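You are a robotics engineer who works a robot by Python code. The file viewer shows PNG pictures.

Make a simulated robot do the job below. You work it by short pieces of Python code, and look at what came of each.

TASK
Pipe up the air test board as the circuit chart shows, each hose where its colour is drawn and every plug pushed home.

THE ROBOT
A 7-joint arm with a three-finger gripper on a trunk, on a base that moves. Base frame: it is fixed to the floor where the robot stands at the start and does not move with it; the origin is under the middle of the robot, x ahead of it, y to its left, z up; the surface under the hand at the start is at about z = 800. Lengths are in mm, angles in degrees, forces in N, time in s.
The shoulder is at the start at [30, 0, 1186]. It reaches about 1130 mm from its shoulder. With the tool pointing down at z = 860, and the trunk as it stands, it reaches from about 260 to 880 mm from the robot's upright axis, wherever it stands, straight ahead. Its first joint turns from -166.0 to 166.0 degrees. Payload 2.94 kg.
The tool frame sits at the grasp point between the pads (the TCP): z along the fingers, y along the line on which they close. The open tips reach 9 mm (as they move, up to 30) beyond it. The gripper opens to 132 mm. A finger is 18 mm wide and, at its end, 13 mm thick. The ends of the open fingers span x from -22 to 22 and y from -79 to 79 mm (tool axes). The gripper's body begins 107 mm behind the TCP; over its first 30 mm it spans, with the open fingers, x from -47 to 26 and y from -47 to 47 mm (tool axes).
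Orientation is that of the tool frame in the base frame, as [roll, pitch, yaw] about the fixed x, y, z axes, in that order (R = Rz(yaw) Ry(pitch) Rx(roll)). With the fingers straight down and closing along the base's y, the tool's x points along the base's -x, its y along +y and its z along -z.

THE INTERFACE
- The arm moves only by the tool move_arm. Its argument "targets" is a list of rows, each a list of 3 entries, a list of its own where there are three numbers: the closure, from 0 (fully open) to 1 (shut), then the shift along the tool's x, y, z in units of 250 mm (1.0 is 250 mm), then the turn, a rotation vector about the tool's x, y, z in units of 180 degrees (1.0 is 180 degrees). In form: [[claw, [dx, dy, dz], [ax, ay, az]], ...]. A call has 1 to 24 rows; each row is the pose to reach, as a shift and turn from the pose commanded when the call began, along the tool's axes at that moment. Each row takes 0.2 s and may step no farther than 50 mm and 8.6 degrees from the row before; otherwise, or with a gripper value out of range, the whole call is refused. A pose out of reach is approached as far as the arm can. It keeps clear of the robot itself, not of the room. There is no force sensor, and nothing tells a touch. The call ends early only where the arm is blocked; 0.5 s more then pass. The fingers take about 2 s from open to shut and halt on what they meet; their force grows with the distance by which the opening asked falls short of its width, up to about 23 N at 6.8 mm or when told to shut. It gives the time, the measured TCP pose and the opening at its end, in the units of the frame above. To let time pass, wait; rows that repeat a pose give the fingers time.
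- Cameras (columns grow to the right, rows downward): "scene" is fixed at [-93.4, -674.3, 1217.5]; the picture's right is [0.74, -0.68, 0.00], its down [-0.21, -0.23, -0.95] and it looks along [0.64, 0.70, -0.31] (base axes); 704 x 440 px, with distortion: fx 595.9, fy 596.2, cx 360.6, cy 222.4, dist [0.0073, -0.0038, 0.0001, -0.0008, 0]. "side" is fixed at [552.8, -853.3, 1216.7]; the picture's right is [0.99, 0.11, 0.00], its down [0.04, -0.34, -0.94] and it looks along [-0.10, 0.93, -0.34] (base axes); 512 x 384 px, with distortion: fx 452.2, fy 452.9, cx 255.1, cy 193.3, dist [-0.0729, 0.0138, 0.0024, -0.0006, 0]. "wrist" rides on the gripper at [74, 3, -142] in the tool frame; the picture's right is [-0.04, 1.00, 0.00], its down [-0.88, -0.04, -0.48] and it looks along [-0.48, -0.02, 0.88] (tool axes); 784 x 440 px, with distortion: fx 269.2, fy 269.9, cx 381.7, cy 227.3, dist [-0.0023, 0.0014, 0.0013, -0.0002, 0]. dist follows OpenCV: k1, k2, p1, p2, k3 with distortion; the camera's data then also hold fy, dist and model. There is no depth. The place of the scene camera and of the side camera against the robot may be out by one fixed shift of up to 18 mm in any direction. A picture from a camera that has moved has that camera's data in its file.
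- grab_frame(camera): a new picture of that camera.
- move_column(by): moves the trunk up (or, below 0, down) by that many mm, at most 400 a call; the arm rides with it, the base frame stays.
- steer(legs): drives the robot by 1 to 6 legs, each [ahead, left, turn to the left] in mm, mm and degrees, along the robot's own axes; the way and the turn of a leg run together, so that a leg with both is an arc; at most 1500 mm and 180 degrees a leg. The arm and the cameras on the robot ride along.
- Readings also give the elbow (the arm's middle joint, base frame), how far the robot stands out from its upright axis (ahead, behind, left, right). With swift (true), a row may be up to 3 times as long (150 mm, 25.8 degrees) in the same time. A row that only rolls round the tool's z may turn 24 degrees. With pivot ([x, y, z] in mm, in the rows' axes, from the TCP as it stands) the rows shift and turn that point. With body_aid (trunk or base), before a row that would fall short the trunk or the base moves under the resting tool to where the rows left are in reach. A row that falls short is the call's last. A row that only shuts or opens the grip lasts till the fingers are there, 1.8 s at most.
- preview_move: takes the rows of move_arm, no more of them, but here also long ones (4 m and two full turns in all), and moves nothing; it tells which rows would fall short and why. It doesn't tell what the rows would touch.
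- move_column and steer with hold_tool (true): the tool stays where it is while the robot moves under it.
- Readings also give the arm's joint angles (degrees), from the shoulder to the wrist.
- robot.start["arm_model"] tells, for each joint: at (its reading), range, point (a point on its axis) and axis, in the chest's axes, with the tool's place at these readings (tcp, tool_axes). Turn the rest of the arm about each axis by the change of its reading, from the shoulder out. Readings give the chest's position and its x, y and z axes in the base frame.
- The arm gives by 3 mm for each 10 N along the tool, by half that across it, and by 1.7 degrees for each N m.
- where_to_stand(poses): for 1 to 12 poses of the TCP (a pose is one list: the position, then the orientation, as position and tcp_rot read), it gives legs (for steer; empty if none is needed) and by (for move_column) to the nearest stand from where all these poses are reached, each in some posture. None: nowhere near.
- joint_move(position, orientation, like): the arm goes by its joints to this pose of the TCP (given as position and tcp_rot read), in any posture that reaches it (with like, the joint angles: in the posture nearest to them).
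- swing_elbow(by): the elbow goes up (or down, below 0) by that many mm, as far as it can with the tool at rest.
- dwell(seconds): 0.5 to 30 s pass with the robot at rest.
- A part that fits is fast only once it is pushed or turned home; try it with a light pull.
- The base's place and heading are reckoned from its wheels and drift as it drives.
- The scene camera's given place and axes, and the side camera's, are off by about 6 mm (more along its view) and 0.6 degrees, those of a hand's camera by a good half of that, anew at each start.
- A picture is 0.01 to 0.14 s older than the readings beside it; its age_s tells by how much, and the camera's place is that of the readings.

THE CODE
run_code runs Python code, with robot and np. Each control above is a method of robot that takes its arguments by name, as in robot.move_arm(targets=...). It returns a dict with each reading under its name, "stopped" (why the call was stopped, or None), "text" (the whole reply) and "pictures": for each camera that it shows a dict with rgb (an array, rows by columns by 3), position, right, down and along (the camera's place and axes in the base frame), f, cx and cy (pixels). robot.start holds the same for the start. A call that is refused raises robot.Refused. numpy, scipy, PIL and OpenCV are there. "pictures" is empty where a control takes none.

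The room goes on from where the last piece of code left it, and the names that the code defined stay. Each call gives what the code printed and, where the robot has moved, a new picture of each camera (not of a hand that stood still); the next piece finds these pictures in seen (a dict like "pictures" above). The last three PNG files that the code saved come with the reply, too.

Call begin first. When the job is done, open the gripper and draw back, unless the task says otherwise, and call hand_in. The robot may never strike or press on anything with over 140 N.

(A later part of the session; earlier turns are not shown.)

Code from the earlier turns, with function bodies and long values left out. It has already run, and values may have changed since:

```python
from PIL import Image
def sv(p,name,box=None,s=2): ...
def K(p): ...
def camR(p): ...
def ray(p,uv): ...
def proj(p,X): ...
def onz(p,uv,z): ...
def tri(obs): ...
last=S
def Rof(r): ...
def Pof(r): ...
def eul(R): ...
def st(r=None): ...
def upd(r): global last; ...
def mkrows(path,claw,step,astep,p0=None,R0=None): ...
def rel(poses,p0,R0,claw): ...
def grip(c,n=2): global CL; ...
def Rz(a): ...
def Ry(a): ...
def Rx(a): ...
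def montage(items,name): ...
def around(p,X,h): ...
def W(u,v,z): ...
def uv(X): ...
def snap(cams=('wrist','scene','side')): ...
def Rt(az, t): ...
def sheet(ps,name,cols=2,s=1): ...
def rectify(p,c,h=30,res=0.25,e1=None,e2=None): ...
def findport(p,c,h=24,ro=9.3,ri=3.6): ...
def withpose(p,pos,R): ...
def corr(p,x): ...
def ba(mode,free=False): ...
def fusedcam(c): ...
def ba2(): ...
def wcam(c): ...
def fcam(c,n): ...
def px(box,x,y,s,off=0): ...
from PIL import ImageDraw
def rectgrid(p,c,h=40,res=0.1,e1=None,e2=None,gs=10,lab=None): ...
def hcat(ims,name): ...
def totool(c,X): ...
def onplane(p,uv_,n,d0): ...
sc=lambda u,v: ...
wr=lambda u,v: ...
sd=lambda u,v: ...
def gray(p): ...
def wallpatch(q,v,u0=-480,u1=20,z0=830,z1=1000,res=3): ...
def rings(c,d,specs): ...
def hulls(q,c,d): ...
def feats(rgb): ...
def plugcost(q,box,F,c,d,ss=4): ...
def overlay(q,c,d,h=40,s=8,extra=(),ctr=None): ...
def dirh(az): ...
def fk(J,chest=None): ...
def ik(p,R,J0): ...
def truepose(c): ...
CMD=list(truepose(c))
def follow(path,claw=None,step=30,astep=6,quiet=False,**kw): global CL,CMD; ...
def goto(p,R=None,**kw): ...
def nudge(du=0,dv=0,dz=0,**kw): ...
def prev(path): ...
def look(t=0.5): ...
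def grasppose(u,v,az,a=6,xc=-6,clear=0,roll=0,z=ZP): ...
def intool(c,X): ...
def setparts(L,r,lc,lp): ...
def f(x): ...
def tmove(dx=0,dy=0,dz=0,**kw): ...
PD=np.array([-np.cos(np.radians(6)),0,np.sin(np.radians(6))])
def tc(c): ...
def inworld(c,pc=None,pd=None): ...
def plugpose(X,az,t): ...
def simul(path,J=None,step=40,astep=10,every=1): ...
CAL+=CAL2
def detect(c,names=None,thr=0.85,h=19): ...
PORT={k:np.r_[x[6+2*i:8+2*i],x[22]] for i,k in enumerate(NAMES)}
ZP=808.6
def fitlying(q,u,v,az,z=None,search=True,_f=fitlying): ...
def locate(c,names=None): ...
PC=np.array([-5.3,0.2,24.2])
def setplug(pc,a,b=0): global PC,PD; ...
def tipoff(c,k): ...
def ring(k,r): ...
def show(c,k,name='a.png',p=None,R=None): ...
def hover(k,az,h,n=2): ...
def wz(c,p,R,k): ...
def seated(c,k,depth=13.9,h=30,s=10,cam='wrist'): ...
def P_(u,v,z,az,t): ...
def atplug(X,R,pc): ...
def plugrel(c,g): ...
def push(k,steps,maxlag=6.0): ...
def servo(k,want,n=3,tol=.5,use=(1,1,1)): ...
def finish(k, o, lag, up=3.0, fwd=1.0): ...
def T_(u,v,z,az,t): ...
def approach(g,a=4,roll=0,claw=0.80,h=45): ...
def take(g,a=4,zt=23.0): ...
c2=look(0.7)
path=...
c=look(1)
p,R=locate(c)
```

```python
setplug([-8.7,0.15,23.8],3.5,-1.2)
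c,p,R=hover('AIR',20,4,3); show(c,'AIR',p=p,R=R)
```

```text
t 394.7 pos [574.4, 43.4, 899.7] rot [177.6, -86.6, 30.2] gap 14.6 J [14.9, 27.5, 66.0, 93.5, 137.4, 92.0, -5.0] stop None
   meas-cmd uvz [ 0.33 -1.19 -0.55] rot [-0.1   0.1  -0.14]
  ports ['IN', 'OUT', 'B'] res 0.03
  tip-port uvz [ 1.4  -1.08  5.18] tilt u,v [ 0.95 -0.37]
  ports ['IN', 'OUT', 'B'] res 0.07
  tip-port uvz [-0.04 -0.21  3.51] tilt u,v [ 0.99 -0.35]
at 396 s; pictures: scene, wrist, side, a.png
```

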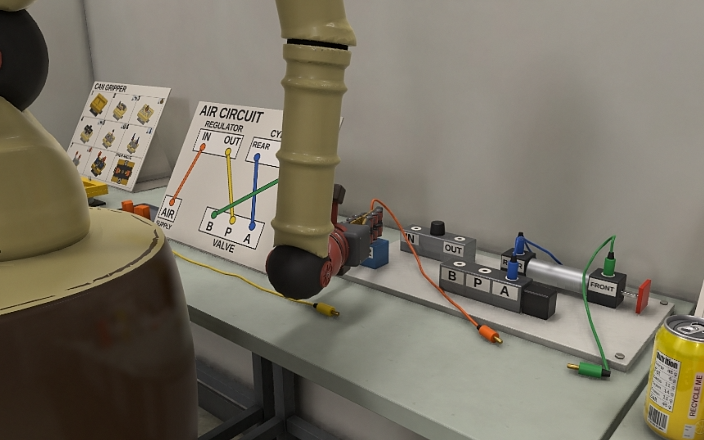

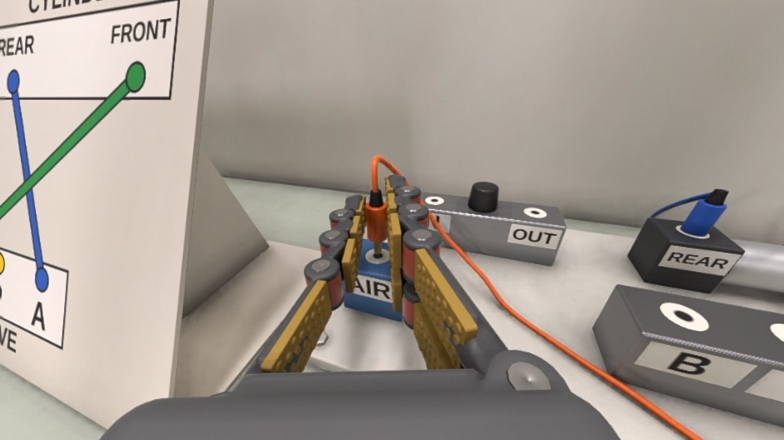

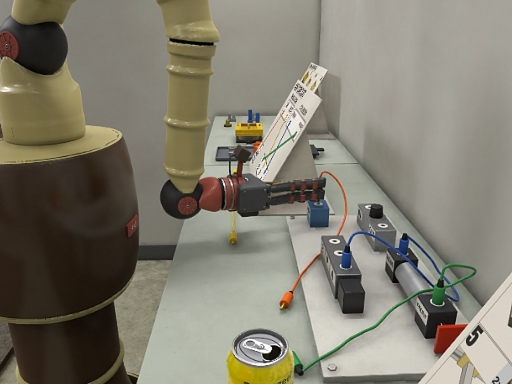

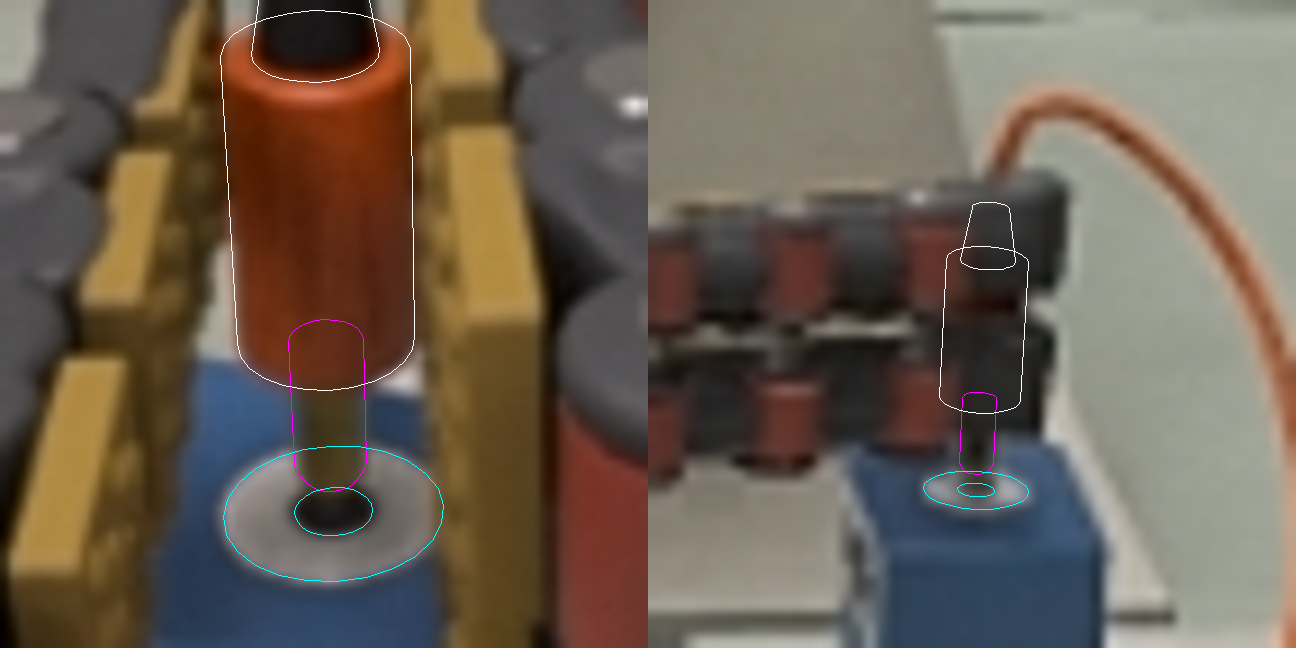

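```python
c,o,lag=push('AIR',[-4,-3,-4,-4,-3,-2.5,-2,-2],maxlag=4.2)
```

```text
ports ['IN', 'OUT', 'B'] res 0.09
  tip-port uvz [-0.36 -0.81 -0.77] tilt u,v [ 1.02 -0.29]
   lag [ 0.59 -1.78 -2.62] 14.6
  ports ['IN', 'OUT', 'B'] res 0.06
  tip-port uvz [-0.02  0.05 -2.84] tilt u,v [ 1.09 -0.17]
   lag [ 0.91 -1.   -1.75] 14.6
  ports ['IN', 'OUT', 'B'] res 0.06
  tip-port uvz [-0.06  0.05 -7.31] tilt u,v [ 1.15 -0.21]
   lag [ 0.79 -0.96 -2.21] 14.6
  ports ['IN', 'OUT', 'B'] res 0.05
  tip-port uvz [-0.04  0.04 -8.7 ] tilt u,v [1.27 0.05]
   lag [ 0.71 -1.14  0.28] 14.6
  ports ['IN', 'OUT', 'B'] res 0.05
  tip-port uvz [ -0.03   0.07 -10.1 ] tilt u,v [1.25 0.37]
   lag [ 0.75 -1.31  1.76] 14.6
  ports ['IN', 'OUT', 'B'] res 0.08
  tip-port uvz [  0.14   0.1  -13.74] tilt u,v [1.15 0.21]
   lag [ 1.02 -1.19  0.7 ] 14.6
  ports ['IN', 'OUT', 'B'] res 0.06
  tip-port uvz [  0.16   0.19 -13.96] tilt u,v [1.23 0.54]
   lag [ 0.94 -1.3   2.34] 14.6
  ports ['IN', 'OUT', 'B'] res 0.08
  tip-port uvz [ -0.02   0.16 -14.13] tilt u,v [1.27 0.75]
   lag [ 0.67 -1.44  4.08] 14.6
at 406 s; pictures: scene, wrist, side, a.png
```

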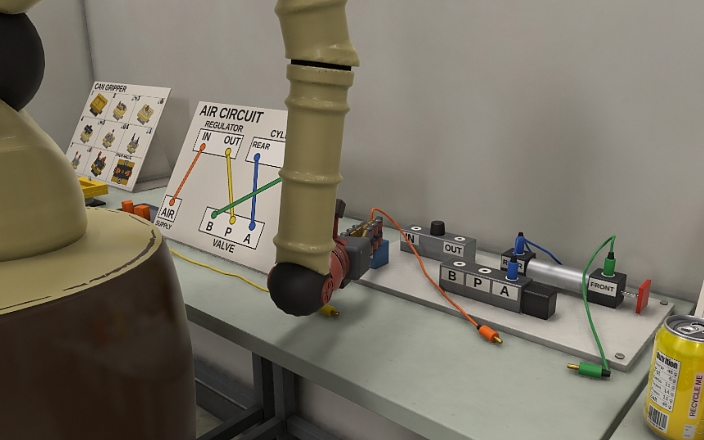

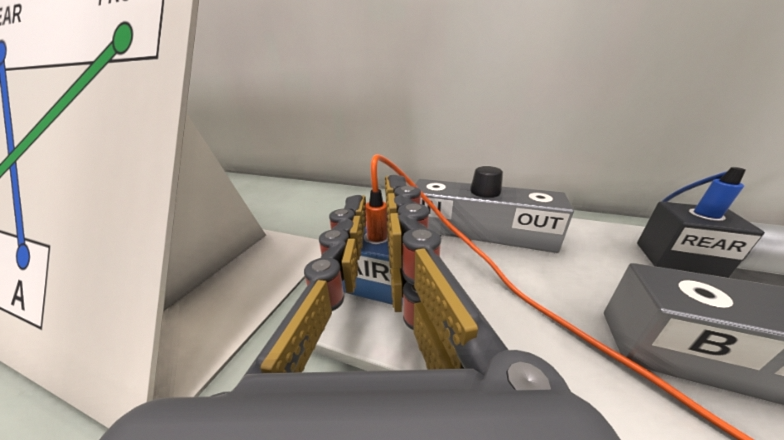

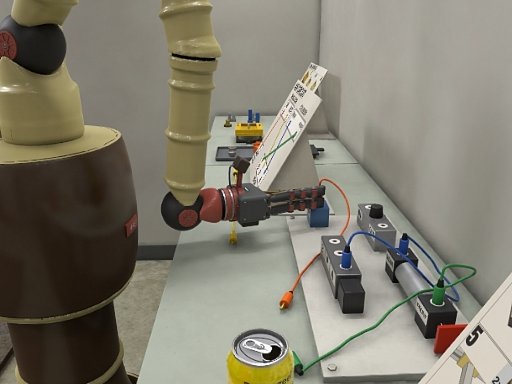

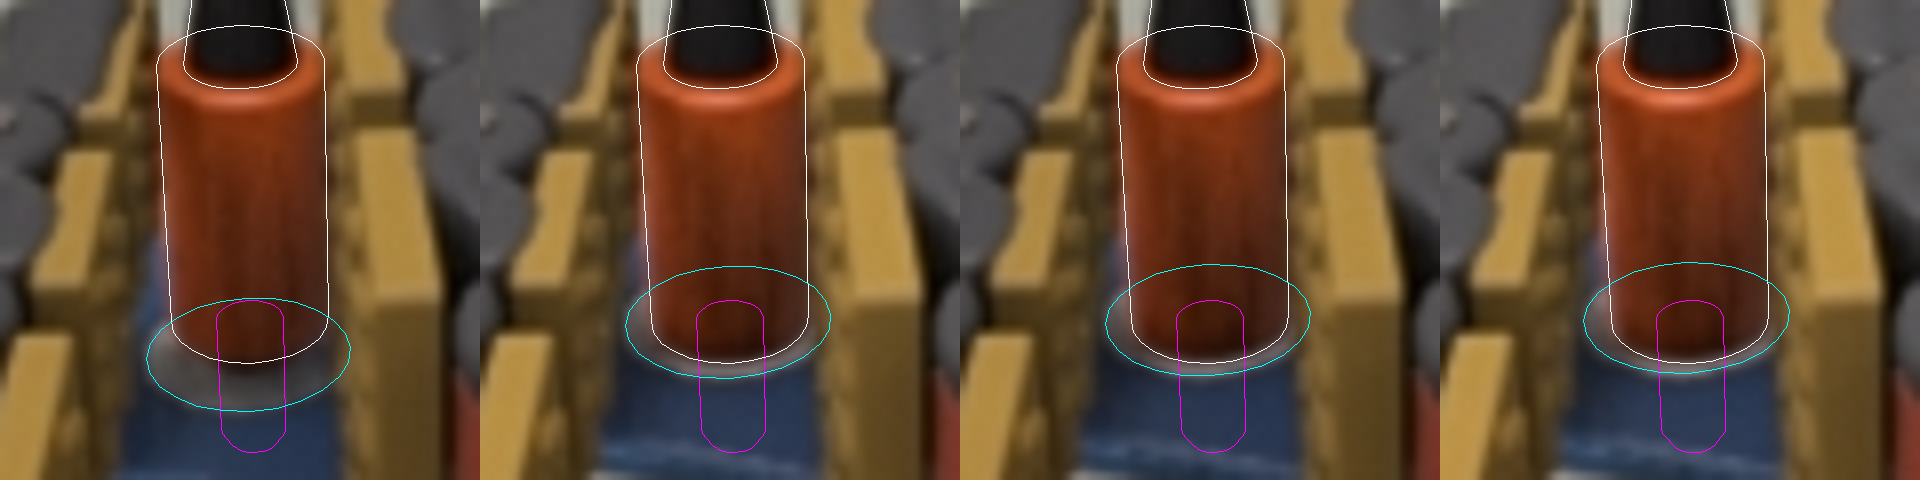

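```python
finish('AIR',o,lag,up=2.0,fwd=0.3)
Image.open('a.png').save('b.png')
goto(CMD[0]-CMD[1][:,2]*25+[0,0,6],step=6,quiet=True); goto(CMD[0]-CMD[1][:,2]*15+[0,0,50],step=12,quiet=True)
c=look(); Xo=onz(fcam(c,'scene'),(488,333),ZP); print(uv(Xo))
follow([T_(-70,540,1020,20,82),T_(-180,500,1030,40,45),T_(-280,480,1000,60,5),T_(-310,485,960,65,-4)],step=35,astep=7)
c=look(); q=wcam(c); rectgrid(q,W(-380,500,ZP),150,0.4,gs=20,lab=1).save('a.png')
```

```text
t 407.9 pos [575.8, 42.7, 880.0] rot [175.5, -87.0, 32.3] gap 23.5 J [15.1, 30.9, 66.4, 90.3, 137.0, 92.8, -5.5] stop None
  ports ['IN', 'OUT', 'B'] res 0.04
  tip-port uvz [  0.25   0.07 -14.03] tilt u,v [1.03 0.12]
  ports ['IN', 'OUT', 'B'] res 0.05
  tip-port uvz [  0.43  -0.14 -13.86] tilt u,v [ 1.08 -0.29]
  ports ['IN', 'OUT', 'B'] res 0.06
  tip-port uvz [ -0.6   -0.42 -13.63] tilt u,v [ 1.09 -0.48]
  ports ['IN', 'OUT', 'B'] res 0.14
  tip-port uvz [ -0.21   0.54 -11.99] tilt u,v [ 1.05 -0.51]
t 413.3 pos [577.0, 44.0, 882.7] rot [179.7, -86.4, 28.3] gap 14.7 J [15.1, 30.1, 66.2, 91.2, 137.1, 92.0, -5.2] stop None
  ports ['IN', 'OUT', 'B'] res 0.06
  tip-port uvz [  0.2    0.21 -11.4 ] tilt u,v [ 1.1  -0.56]
  ports ['IN', 'OUT', 'B'] res 0.04
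  tip-port uvz [  0.19   1.05 -11.72] tilt u,v [1.41 0.29]
   lag [ 0.53 -1.58  2.93] 14.7
  ports ['IN', 'OUT', 'B'] res 0.06
  tip-port uvz [  0.59   1.88 -12.76] tilt u,v [1.53 0.71]
   lag [ 0.85 -1.01  5.08] 14.7
  ports ['IN', 'OUT', 'B'] res 0.03
  tip-port uvz [  0.72   2.15 -13.67] tilt u,v [1.53 0.79]
   lag [ 0.97 -0.79  5.35] 14.7
  ports ['IN', 'OUT', 'B'] res 0.05
  tip-port uvz [  0.81   2.24 -13.98] tilt u,v [1.47 0.87]
   lag [ 1.12 -0.76  6.03] 14.7
  moved by -2.579806849671968
  ports ['IN', 'OUT', 'B'] res 0.04
  tip-port uvz [  0.73   1.98 -13.92] tilt u,v [ 1.2  -0.21]
   pull lag [ 1.27 -0.34 -1.98] rose 0.061803159828969
t 422.1 pos [579.2, 42.0, 879.0] rot [174.0, -86.9, 34.2] gap 27.6 J [15.2, 31.0, 66.1, 90.1, 136.7, 92.4, -5.4] stop None
  ports ['OUT', 'B'] res 0.03
[-313.41  502.31  808.6 ]
t 430.5 pos [523.1, -240.6, 959.9] rot [179.9, 3.9, 73.0] gap 27.6 J [24.3, 21.3, 20.5, 101.7, -6.3, 35.9, 87.9] stop None
   meas-cmd uvz [-0.21  0.07 -0.1 ] rot [-0.11  0.1  -0.1 ]
at 431 s; pictures: scene, wrist, side, b.png, a.png
```

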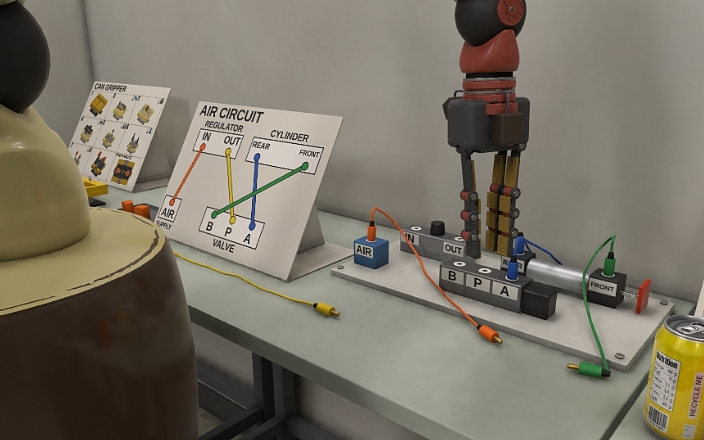

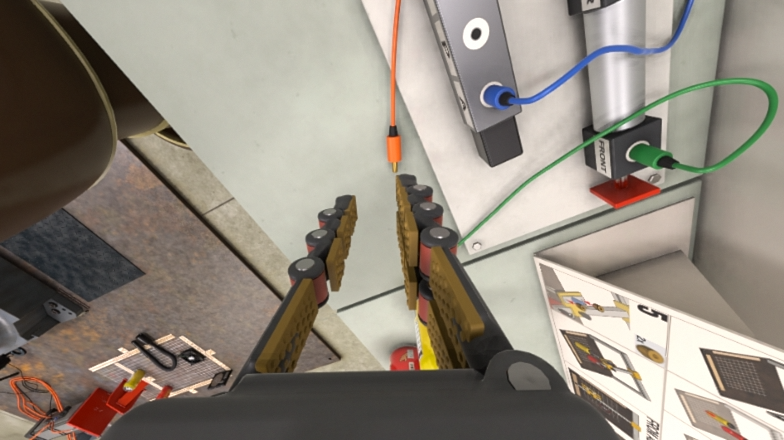

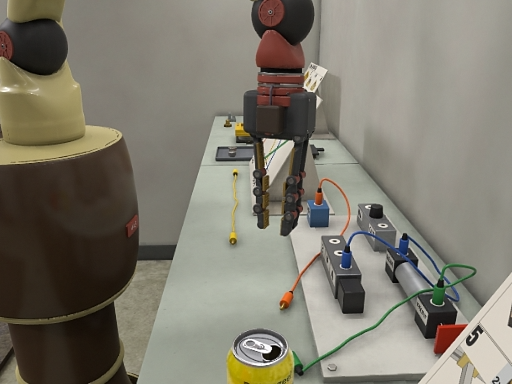

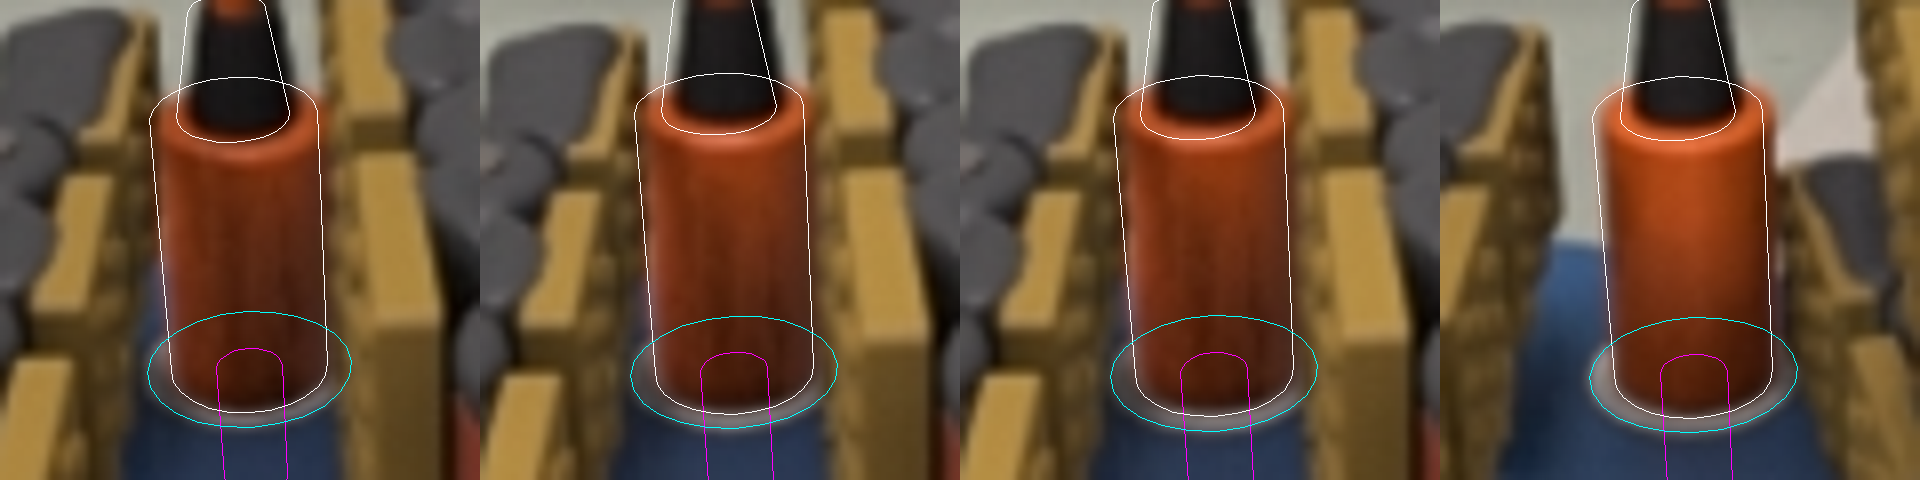

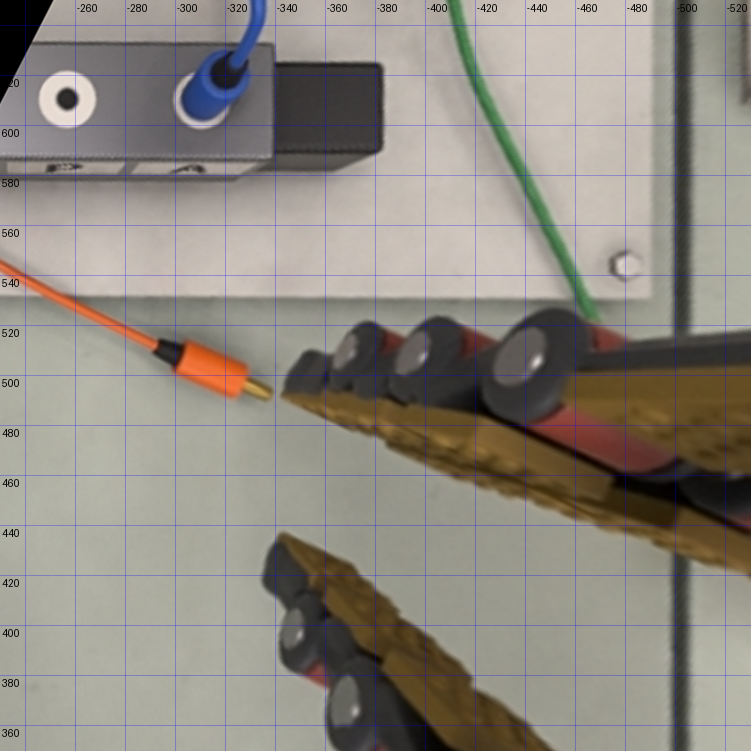

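```python
c=look(); st(); print(uv(CMD[0]),uv(Pof(last)))
g=fitlying(wcam(c),-314,502,66); print(g)
_,R=grasppose(g[0],g[1],g[2]+3,a=0); pG=atplug(W(g[0],g[1],ZP),R,[9,0.8,23.5])
follow([(pG+[0,0,60],R),(pG+[0,0,15],R)],claw=0.84,step=12,astep=4)
c=look(); g,q=plugrel(c,g); overlay(q,W(g[0],g[1],ZP),-dirh(g[2]),h=70,s=6).save('a.png')
```

```text
t 431.5 pos [523.1, -240.5, 960.0] rot [179.9, 3.9, 73.0] gap 27.6 J [24.3, 21.3, 20.5, 101.7, -6.3, 35.9, 87.8] stop None
[-310.  485.  960.] [-310.11  485.08  960.  ]
[-313.08  502.86   66.66]
t 434.6 pos [537.9, -249.3, 844.7] rot [179.9, 0.1, 77.6] gap 21.4 J [26.3, 32.6, 24.4, 95.3, 0.3, 27.2, 75.8] stop None
   meas-cmd uvz [ 0.37 -0.45 -2.4 ] rot [-0.1  -0.1  -0.04]
no ports
  plug [-313.48  503.82   66.29] in tool [ 9.36  2.41 36.87] lag [-0.14 -0.73 -1.63]
at 435 s; pictures: scene, wrist, side, a.png
```

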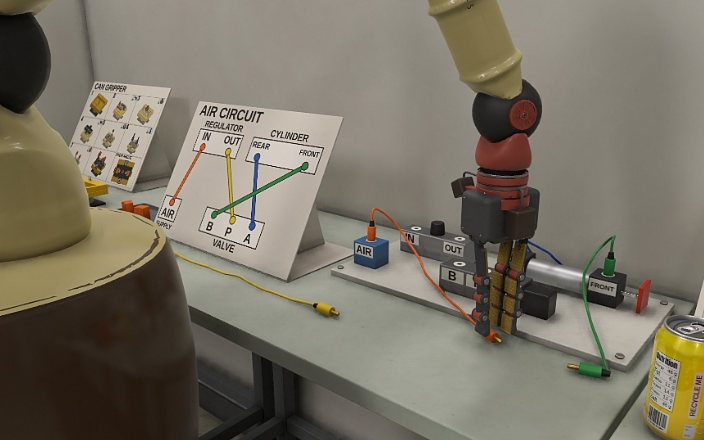

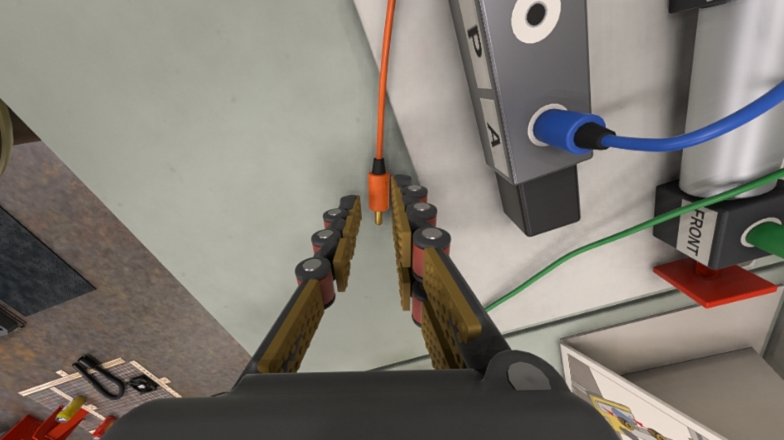

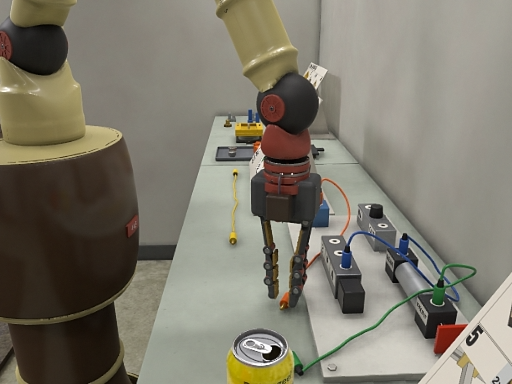

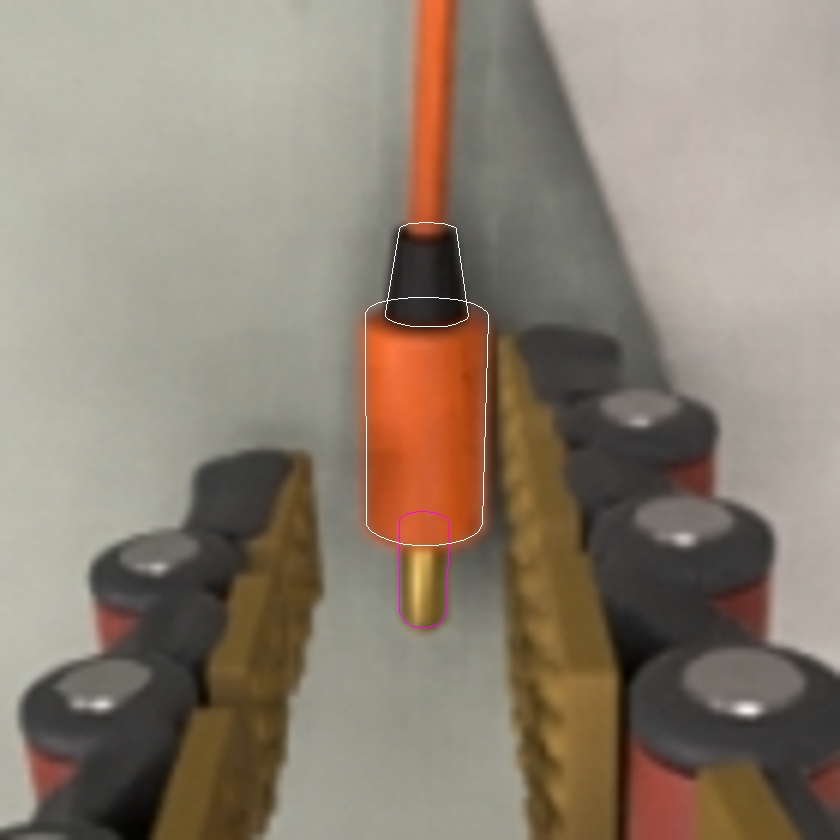

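```python
tmove(0.5,0.9,12.8,step=2,quiet=True); c=look(); g,q=plugrel(c,g)
grip(1.0,5)
follow([(CMD[0]+[0,0,6],CMD[1]),(CMD[0]+W(0,-38,6),CMD[1]),(CMD[0]+W(0,-38,0),CMD[1])],step=5)
grip(0.78,3); nudge(dz=30,step=6,quiet=True)
c=look(1); g=fitlying(wcam(c),g[0],g[1]-38,g[2]); print(g)
overlay(wcam(c),W(g[0],g[1],ZP),-dirh(g[2]),h=70,s=6).save('a.png')
```

```text
no ports
  plug [-313.22  503.8    66.67] in tool [ 8.49  0.59 25.57] lag [ 0.13  0.26 -0.13]
t 439.3 pos [540.4, -248.7, 833.9] rot [180.0, 0.0, 77.6] gap 14.5 J [26.2, 33.9, 24.7, 94.4, 0.4, 26.6, 75.8] stop None
t 442.1 pos [501.2, -255.0, 834.4] rot [180.0, 0.1, 77.6] gap 14.5 J [28.5, 30.8, 26.6, 98.7, 0.3, 23.6, 73.5] stop None
   meas-cmd uvz [-0.38 -0.61  0.1 ] rot [-0.   -0.1  -0.04]
t 443.2 pos [501.4, -255.0, 834.5] rot [180.0, -0.1, 77.6] gap 29.0 J [28.6, 30.8, 26.6, 98.6, 0.4, 23.7, 73.5] stop None
[-313.55  464.87   63.02]
at 446 s; pictures: scene, wrist, side, a.png
```

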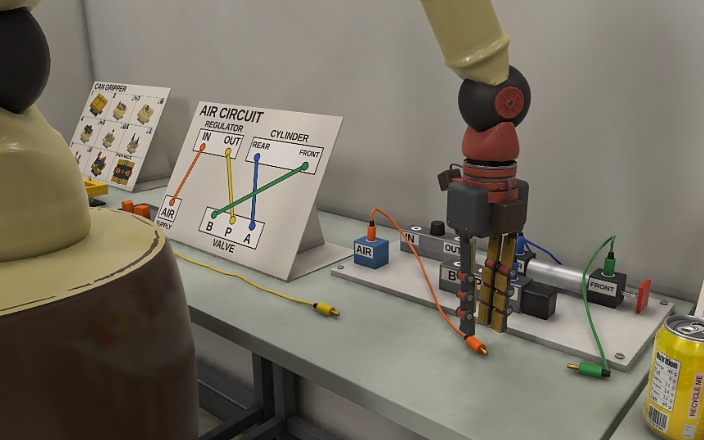

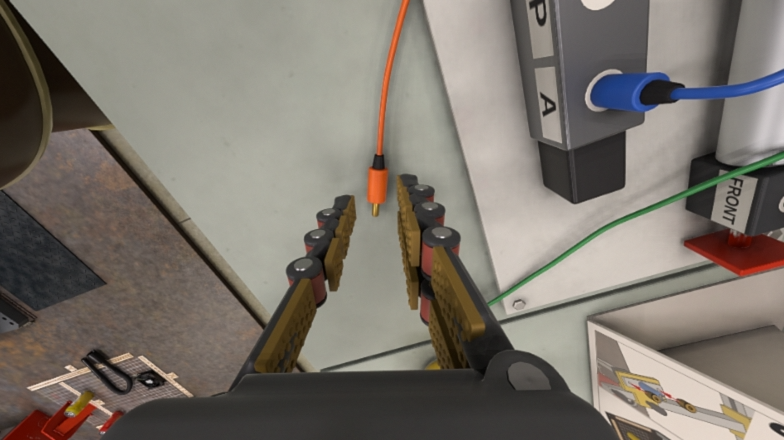

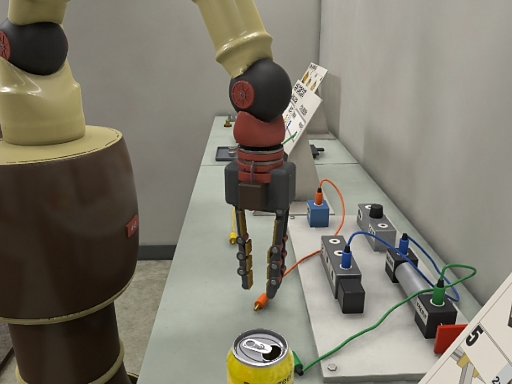

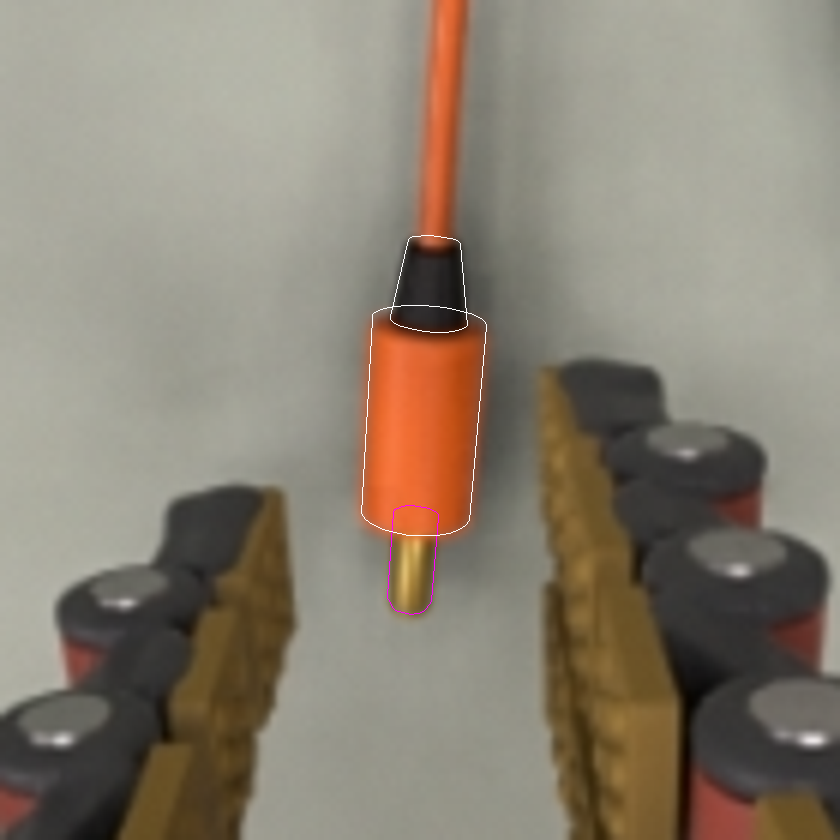

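```python
def take(g,a=4,zt=23.0,xc=-6.7):
    for i in range(2):
        c=look(); p,Rr=locate(c); g=fitlying(c.get('q',wcam(c)),*g,search=False); e=Rr.T@(W(g[0],g[1],ZP)-p)-[xc,0,zt+(3 if i==0 else 0)]; print('  e',e)
        if np.abs(e).max()>16: print('odd fit'); return c
        tmove(*e,step=2,quiet=True)
    c=look(); g,q=plugrel(c,g)
    grip(1.0,5); c=look(); p,Rr=locate(c); g=fitlying(c.get('q',wcam(c)),*g,search=False); pc=Rr.T@(W(g[0],g[1],ZP)-p); print('in tool',pc)
    setplug(pc+[-0.85,-0.1,1.0],a)
    follow([(CMD[0]+[0,0,10],CMD[1]),(CMD[0]+[0,0,50],CMD[1])],step=10)
    c=look(); hcat([overlay(tc(c),PC,PD),overlay(fcam(c,'side'),*inworld(c),h=32,s=10),overlay(fcam(c,'scene'),*inworld(c),h=32,s=10)],'a.png'); return c
g,c=approach(g,h=30)
c=take(g)
```

```text
seen [-313.88  465.24   62.81]
no ports
  plug [-313.75  464.95   62.61] in tool [-6.99  0.1  36.67] lag [ 0.02 -1.13 -0.73]
no ports
  e [-0.25  0.21 10.72]
no ports
  e [0.54 0.35 1.39]
no ports
  plug [-313.76  465.12   63.08] in tool [-6.09  0.03 23.83] lag [-0.94 -1.95 -1.36]
t 453.8 pos [506.7, -239.3, 831.8] rot [179.8, 4.2, 70.9] gap 14.8 J [24.7, 30.9, 27.7, 98.6, -10.6, 22.4, 94.3] stop None
no ports
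in tool [-5.88  0.39 23.99]
t 455.9 pos [507.9, -239.9, 882.3] rot [179.9, 4.1, 70.7] gap 14.8 J [24.7, 26.0, 25.8, 100.7, -9.0, 26.9, 92.4] stop None
   meas-cmd uvz [-1.63 -0.42 -0.98] rot [-0.1  -0.1   0.01]
at 456 s; pictures: scene, wrist, side, a.png
```

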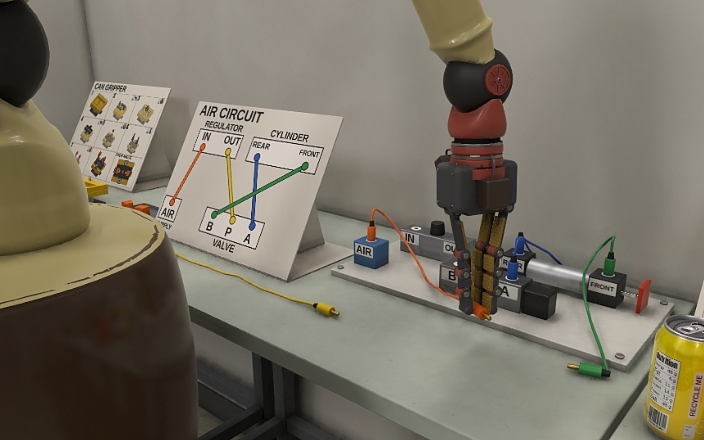

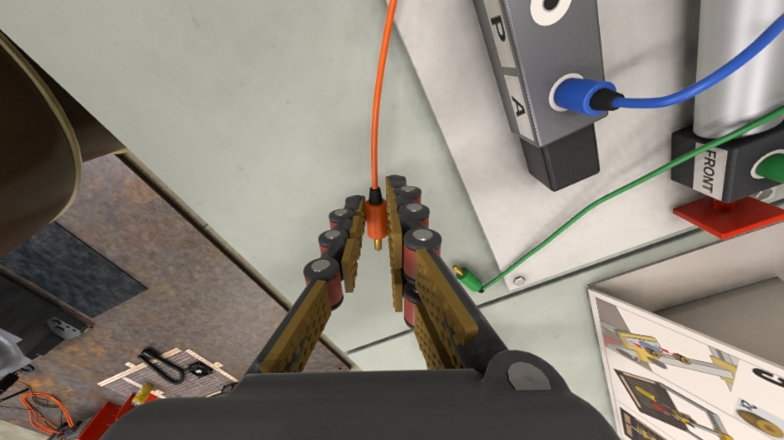

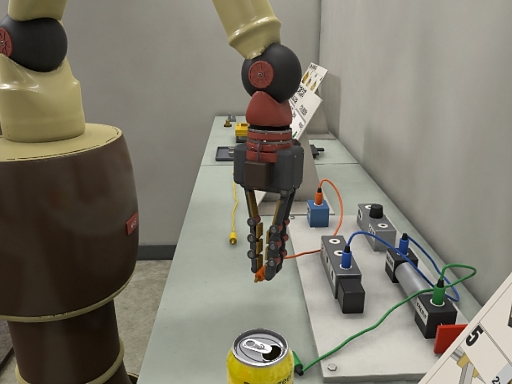

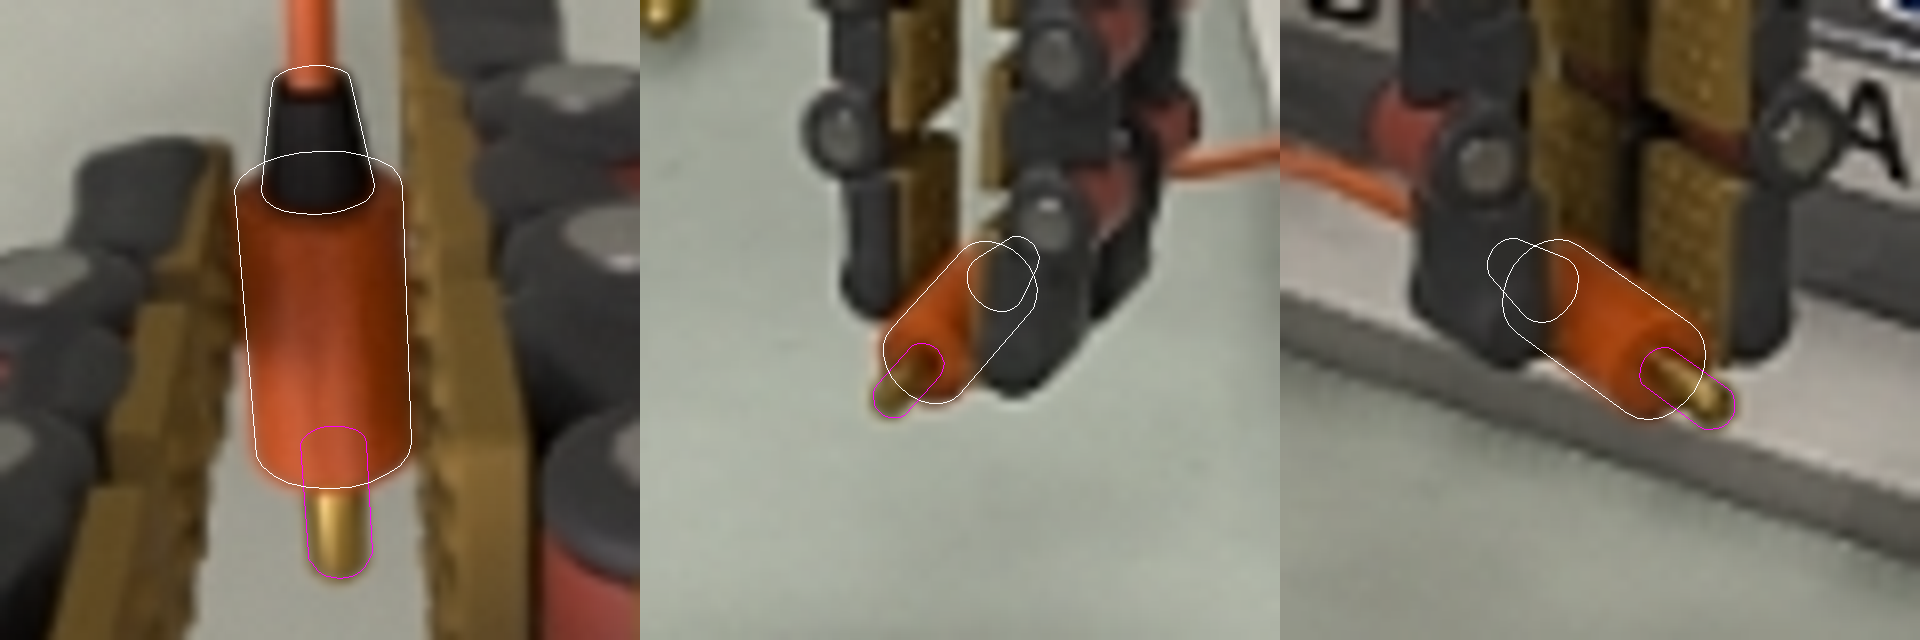

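```python
setplug([-6.9,0.25,25.0],4)
path=[P_(-270,490,980,63,-4),P_(-170,560,1040,55,35),P_(-60,660,1060,35,70),P_(-10,715,1040,25,86),P_(-5,715,975,25,86)]
simul(path+[P_(-52,703,930,13,86),P_(-52,703,868,13,86)],every=2); prev(path+[P_(-52,703,930,13,86),P_(-52,703,868,13,86)])
follow(path,step=14,astep=4)
c=look(1); p,R=locate(c)
hcat([overlay(tc(c),PC,PD,h=36),overlay(fcam(c,'scene'),p+R@PC,R@PD,h=24,s=12),overlay(fcam(c,'side'),p+R@PC,R@PD,h=24,s=12)],'a.png')
```

```text
[ 23.  24.  24. 101.  -8.  30.  93.] 0.0 tcp [-295.  476.  914.] wrist [-278.  485. 1181.] elbow [-151.  275. 1515.]
[ 21.  19.  22. 103.  -7.  37.  94.] 0.0 tcp [-273.  488.  974.] wrist [-257.  496. 1242.] elbow [-123.  250. 1547.]
[ 21.  16.  20. 103.   9.  42.  83.] 0.0 tcp [-241.  509. 1019.] wrist [-263.  494. 1286.] elbow [-114.  227. 1566.]
[ 25.  14.  21. 102.  35.  48.  65.] 0.0 tcp [-198.  540. 1049.] wrist [-293.  475. 1292.] elbow [-124.  215. 1567.]
[ 26.  13.  25. 102.  58.  52.  52.] 0.0 tcp [-156.  572. 1067.] wrist [-293.  457. 1266.] elbow [-129.  215. 1560.]
[ 24.  11.  32. 104.  82.  54.  38.] 0.0 tcp [-114.  607. 1071.] wrist [-263.  442. 1220.] elbow [-126.  224. 1546.]
[ 20.  11.  39. 104. 106.  60.  26.] 0.0 tcp [ -72.  643. 1075.] wrist [-216.  436. 1167.] elbow [-117.  247. 1522.]
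[  9.  18.  48.  98. 136.  75.  10.] 0.0 tcp [ -20.  693. 1049.] wrist [-133.  450. 1067.] elbow [ -90.  310. 1455.]
[  9.  26.  51.  93. 138.  79.   7.] 0.0 tcp [-15. 693. 984.] wrist [-128.  450. 1002.] elbow [ -97.  344. 1402.]
[  8.  30.  55.  92. 151.  83.   2.] 0.0 tcp [-57. 679. 939.] wrist [-117.  419.  957.] elbow [ -99.  355. 1367.]
[  8.  39.  56.  85. 151.  86.   0.] 0.0 tcp [-57. 679. 877.] wrist [-117.  419.  895.] elbow [-105.  376. 1308.]
every row is in reach
t 466.2 pos [688.3, 81.1, 981.9] rot [178.1, -86.2, 34.8] gap 14.8 J [8.7, 27.8, 50.1, 93.8, 137.6, 80.1, 5.4] stop None
   meas-cmd uvz [ 0.84  0.19 -1.73] rot [-0.    0.2  -0.13]
no ports
at 467 s; pictures: scene, wrist, side, a.png
```

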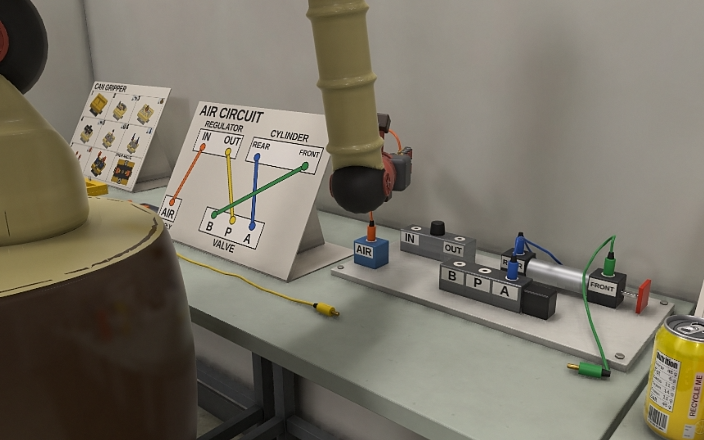

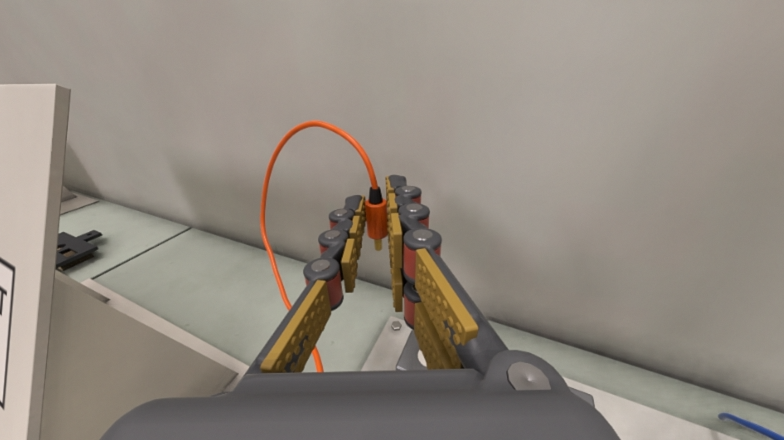

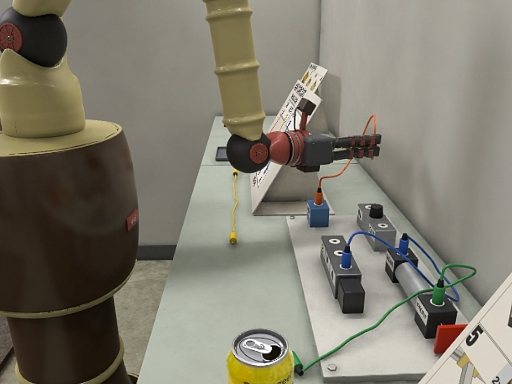

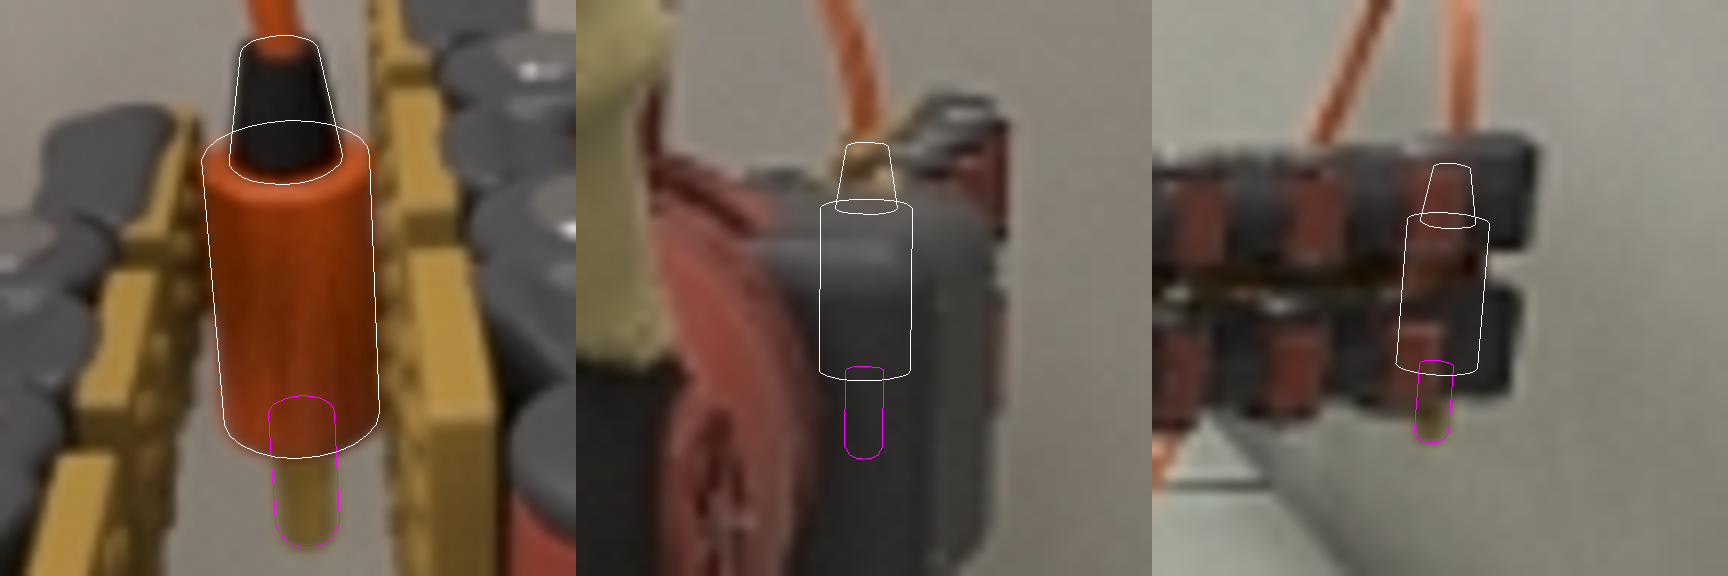

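```python
follow([P_(-45,703,955,15,86),P_(-52,703,915,13,86)],step=8,astep=3)
c=look(1); p,R=locate(c)
# knob from the earlier top view, AIR plug and finger outline in plan
qk=wcam(CAL[2]); I=rectgrid(qk,W(-75,690,876),60,0.15,lab=1); D=ImageDraw.Draw(I)
def plan(X): w=uv(X); return ((-75-w[0]+60)/.15,(690-w[1]+60)/.15)
pI,RI=plugpose(PORT['IN']+[0,0,13],13,86)
for gp,col in((14.7,(0,255,0)),(22,(255,0,0))):
    h=gp/2; D.line([plan(pI+RI@[0,y,z]) for y,z in((h,29),(h+13.7,29),(h+13.7,11),(h+21.3,6),(h+21.3,0),(h+14,-8),(h+21.3,-20),(h+21.3,-50))],fill=col)
I.save('a.png'); sv(c['wrist'],'b.png',(200,100,620,400),3)
```

```text
t 470.2 pos [679.7, 37.5, 921.6] rot [175.7, -86.1, 25.1] gap 14.8 J [8.5, 33.7, 54.2, 90.8, 150.4, 85.1, 0.3] stop None
   meas-cmd uvz [ 0.98 -0.71 -2.03] rot [-0.11  0.11 -0.29]
  ports ['IN', 'OUT'] res 0.04
at 471 s; pictures: scene, wrist, side, a.png, b.png
```

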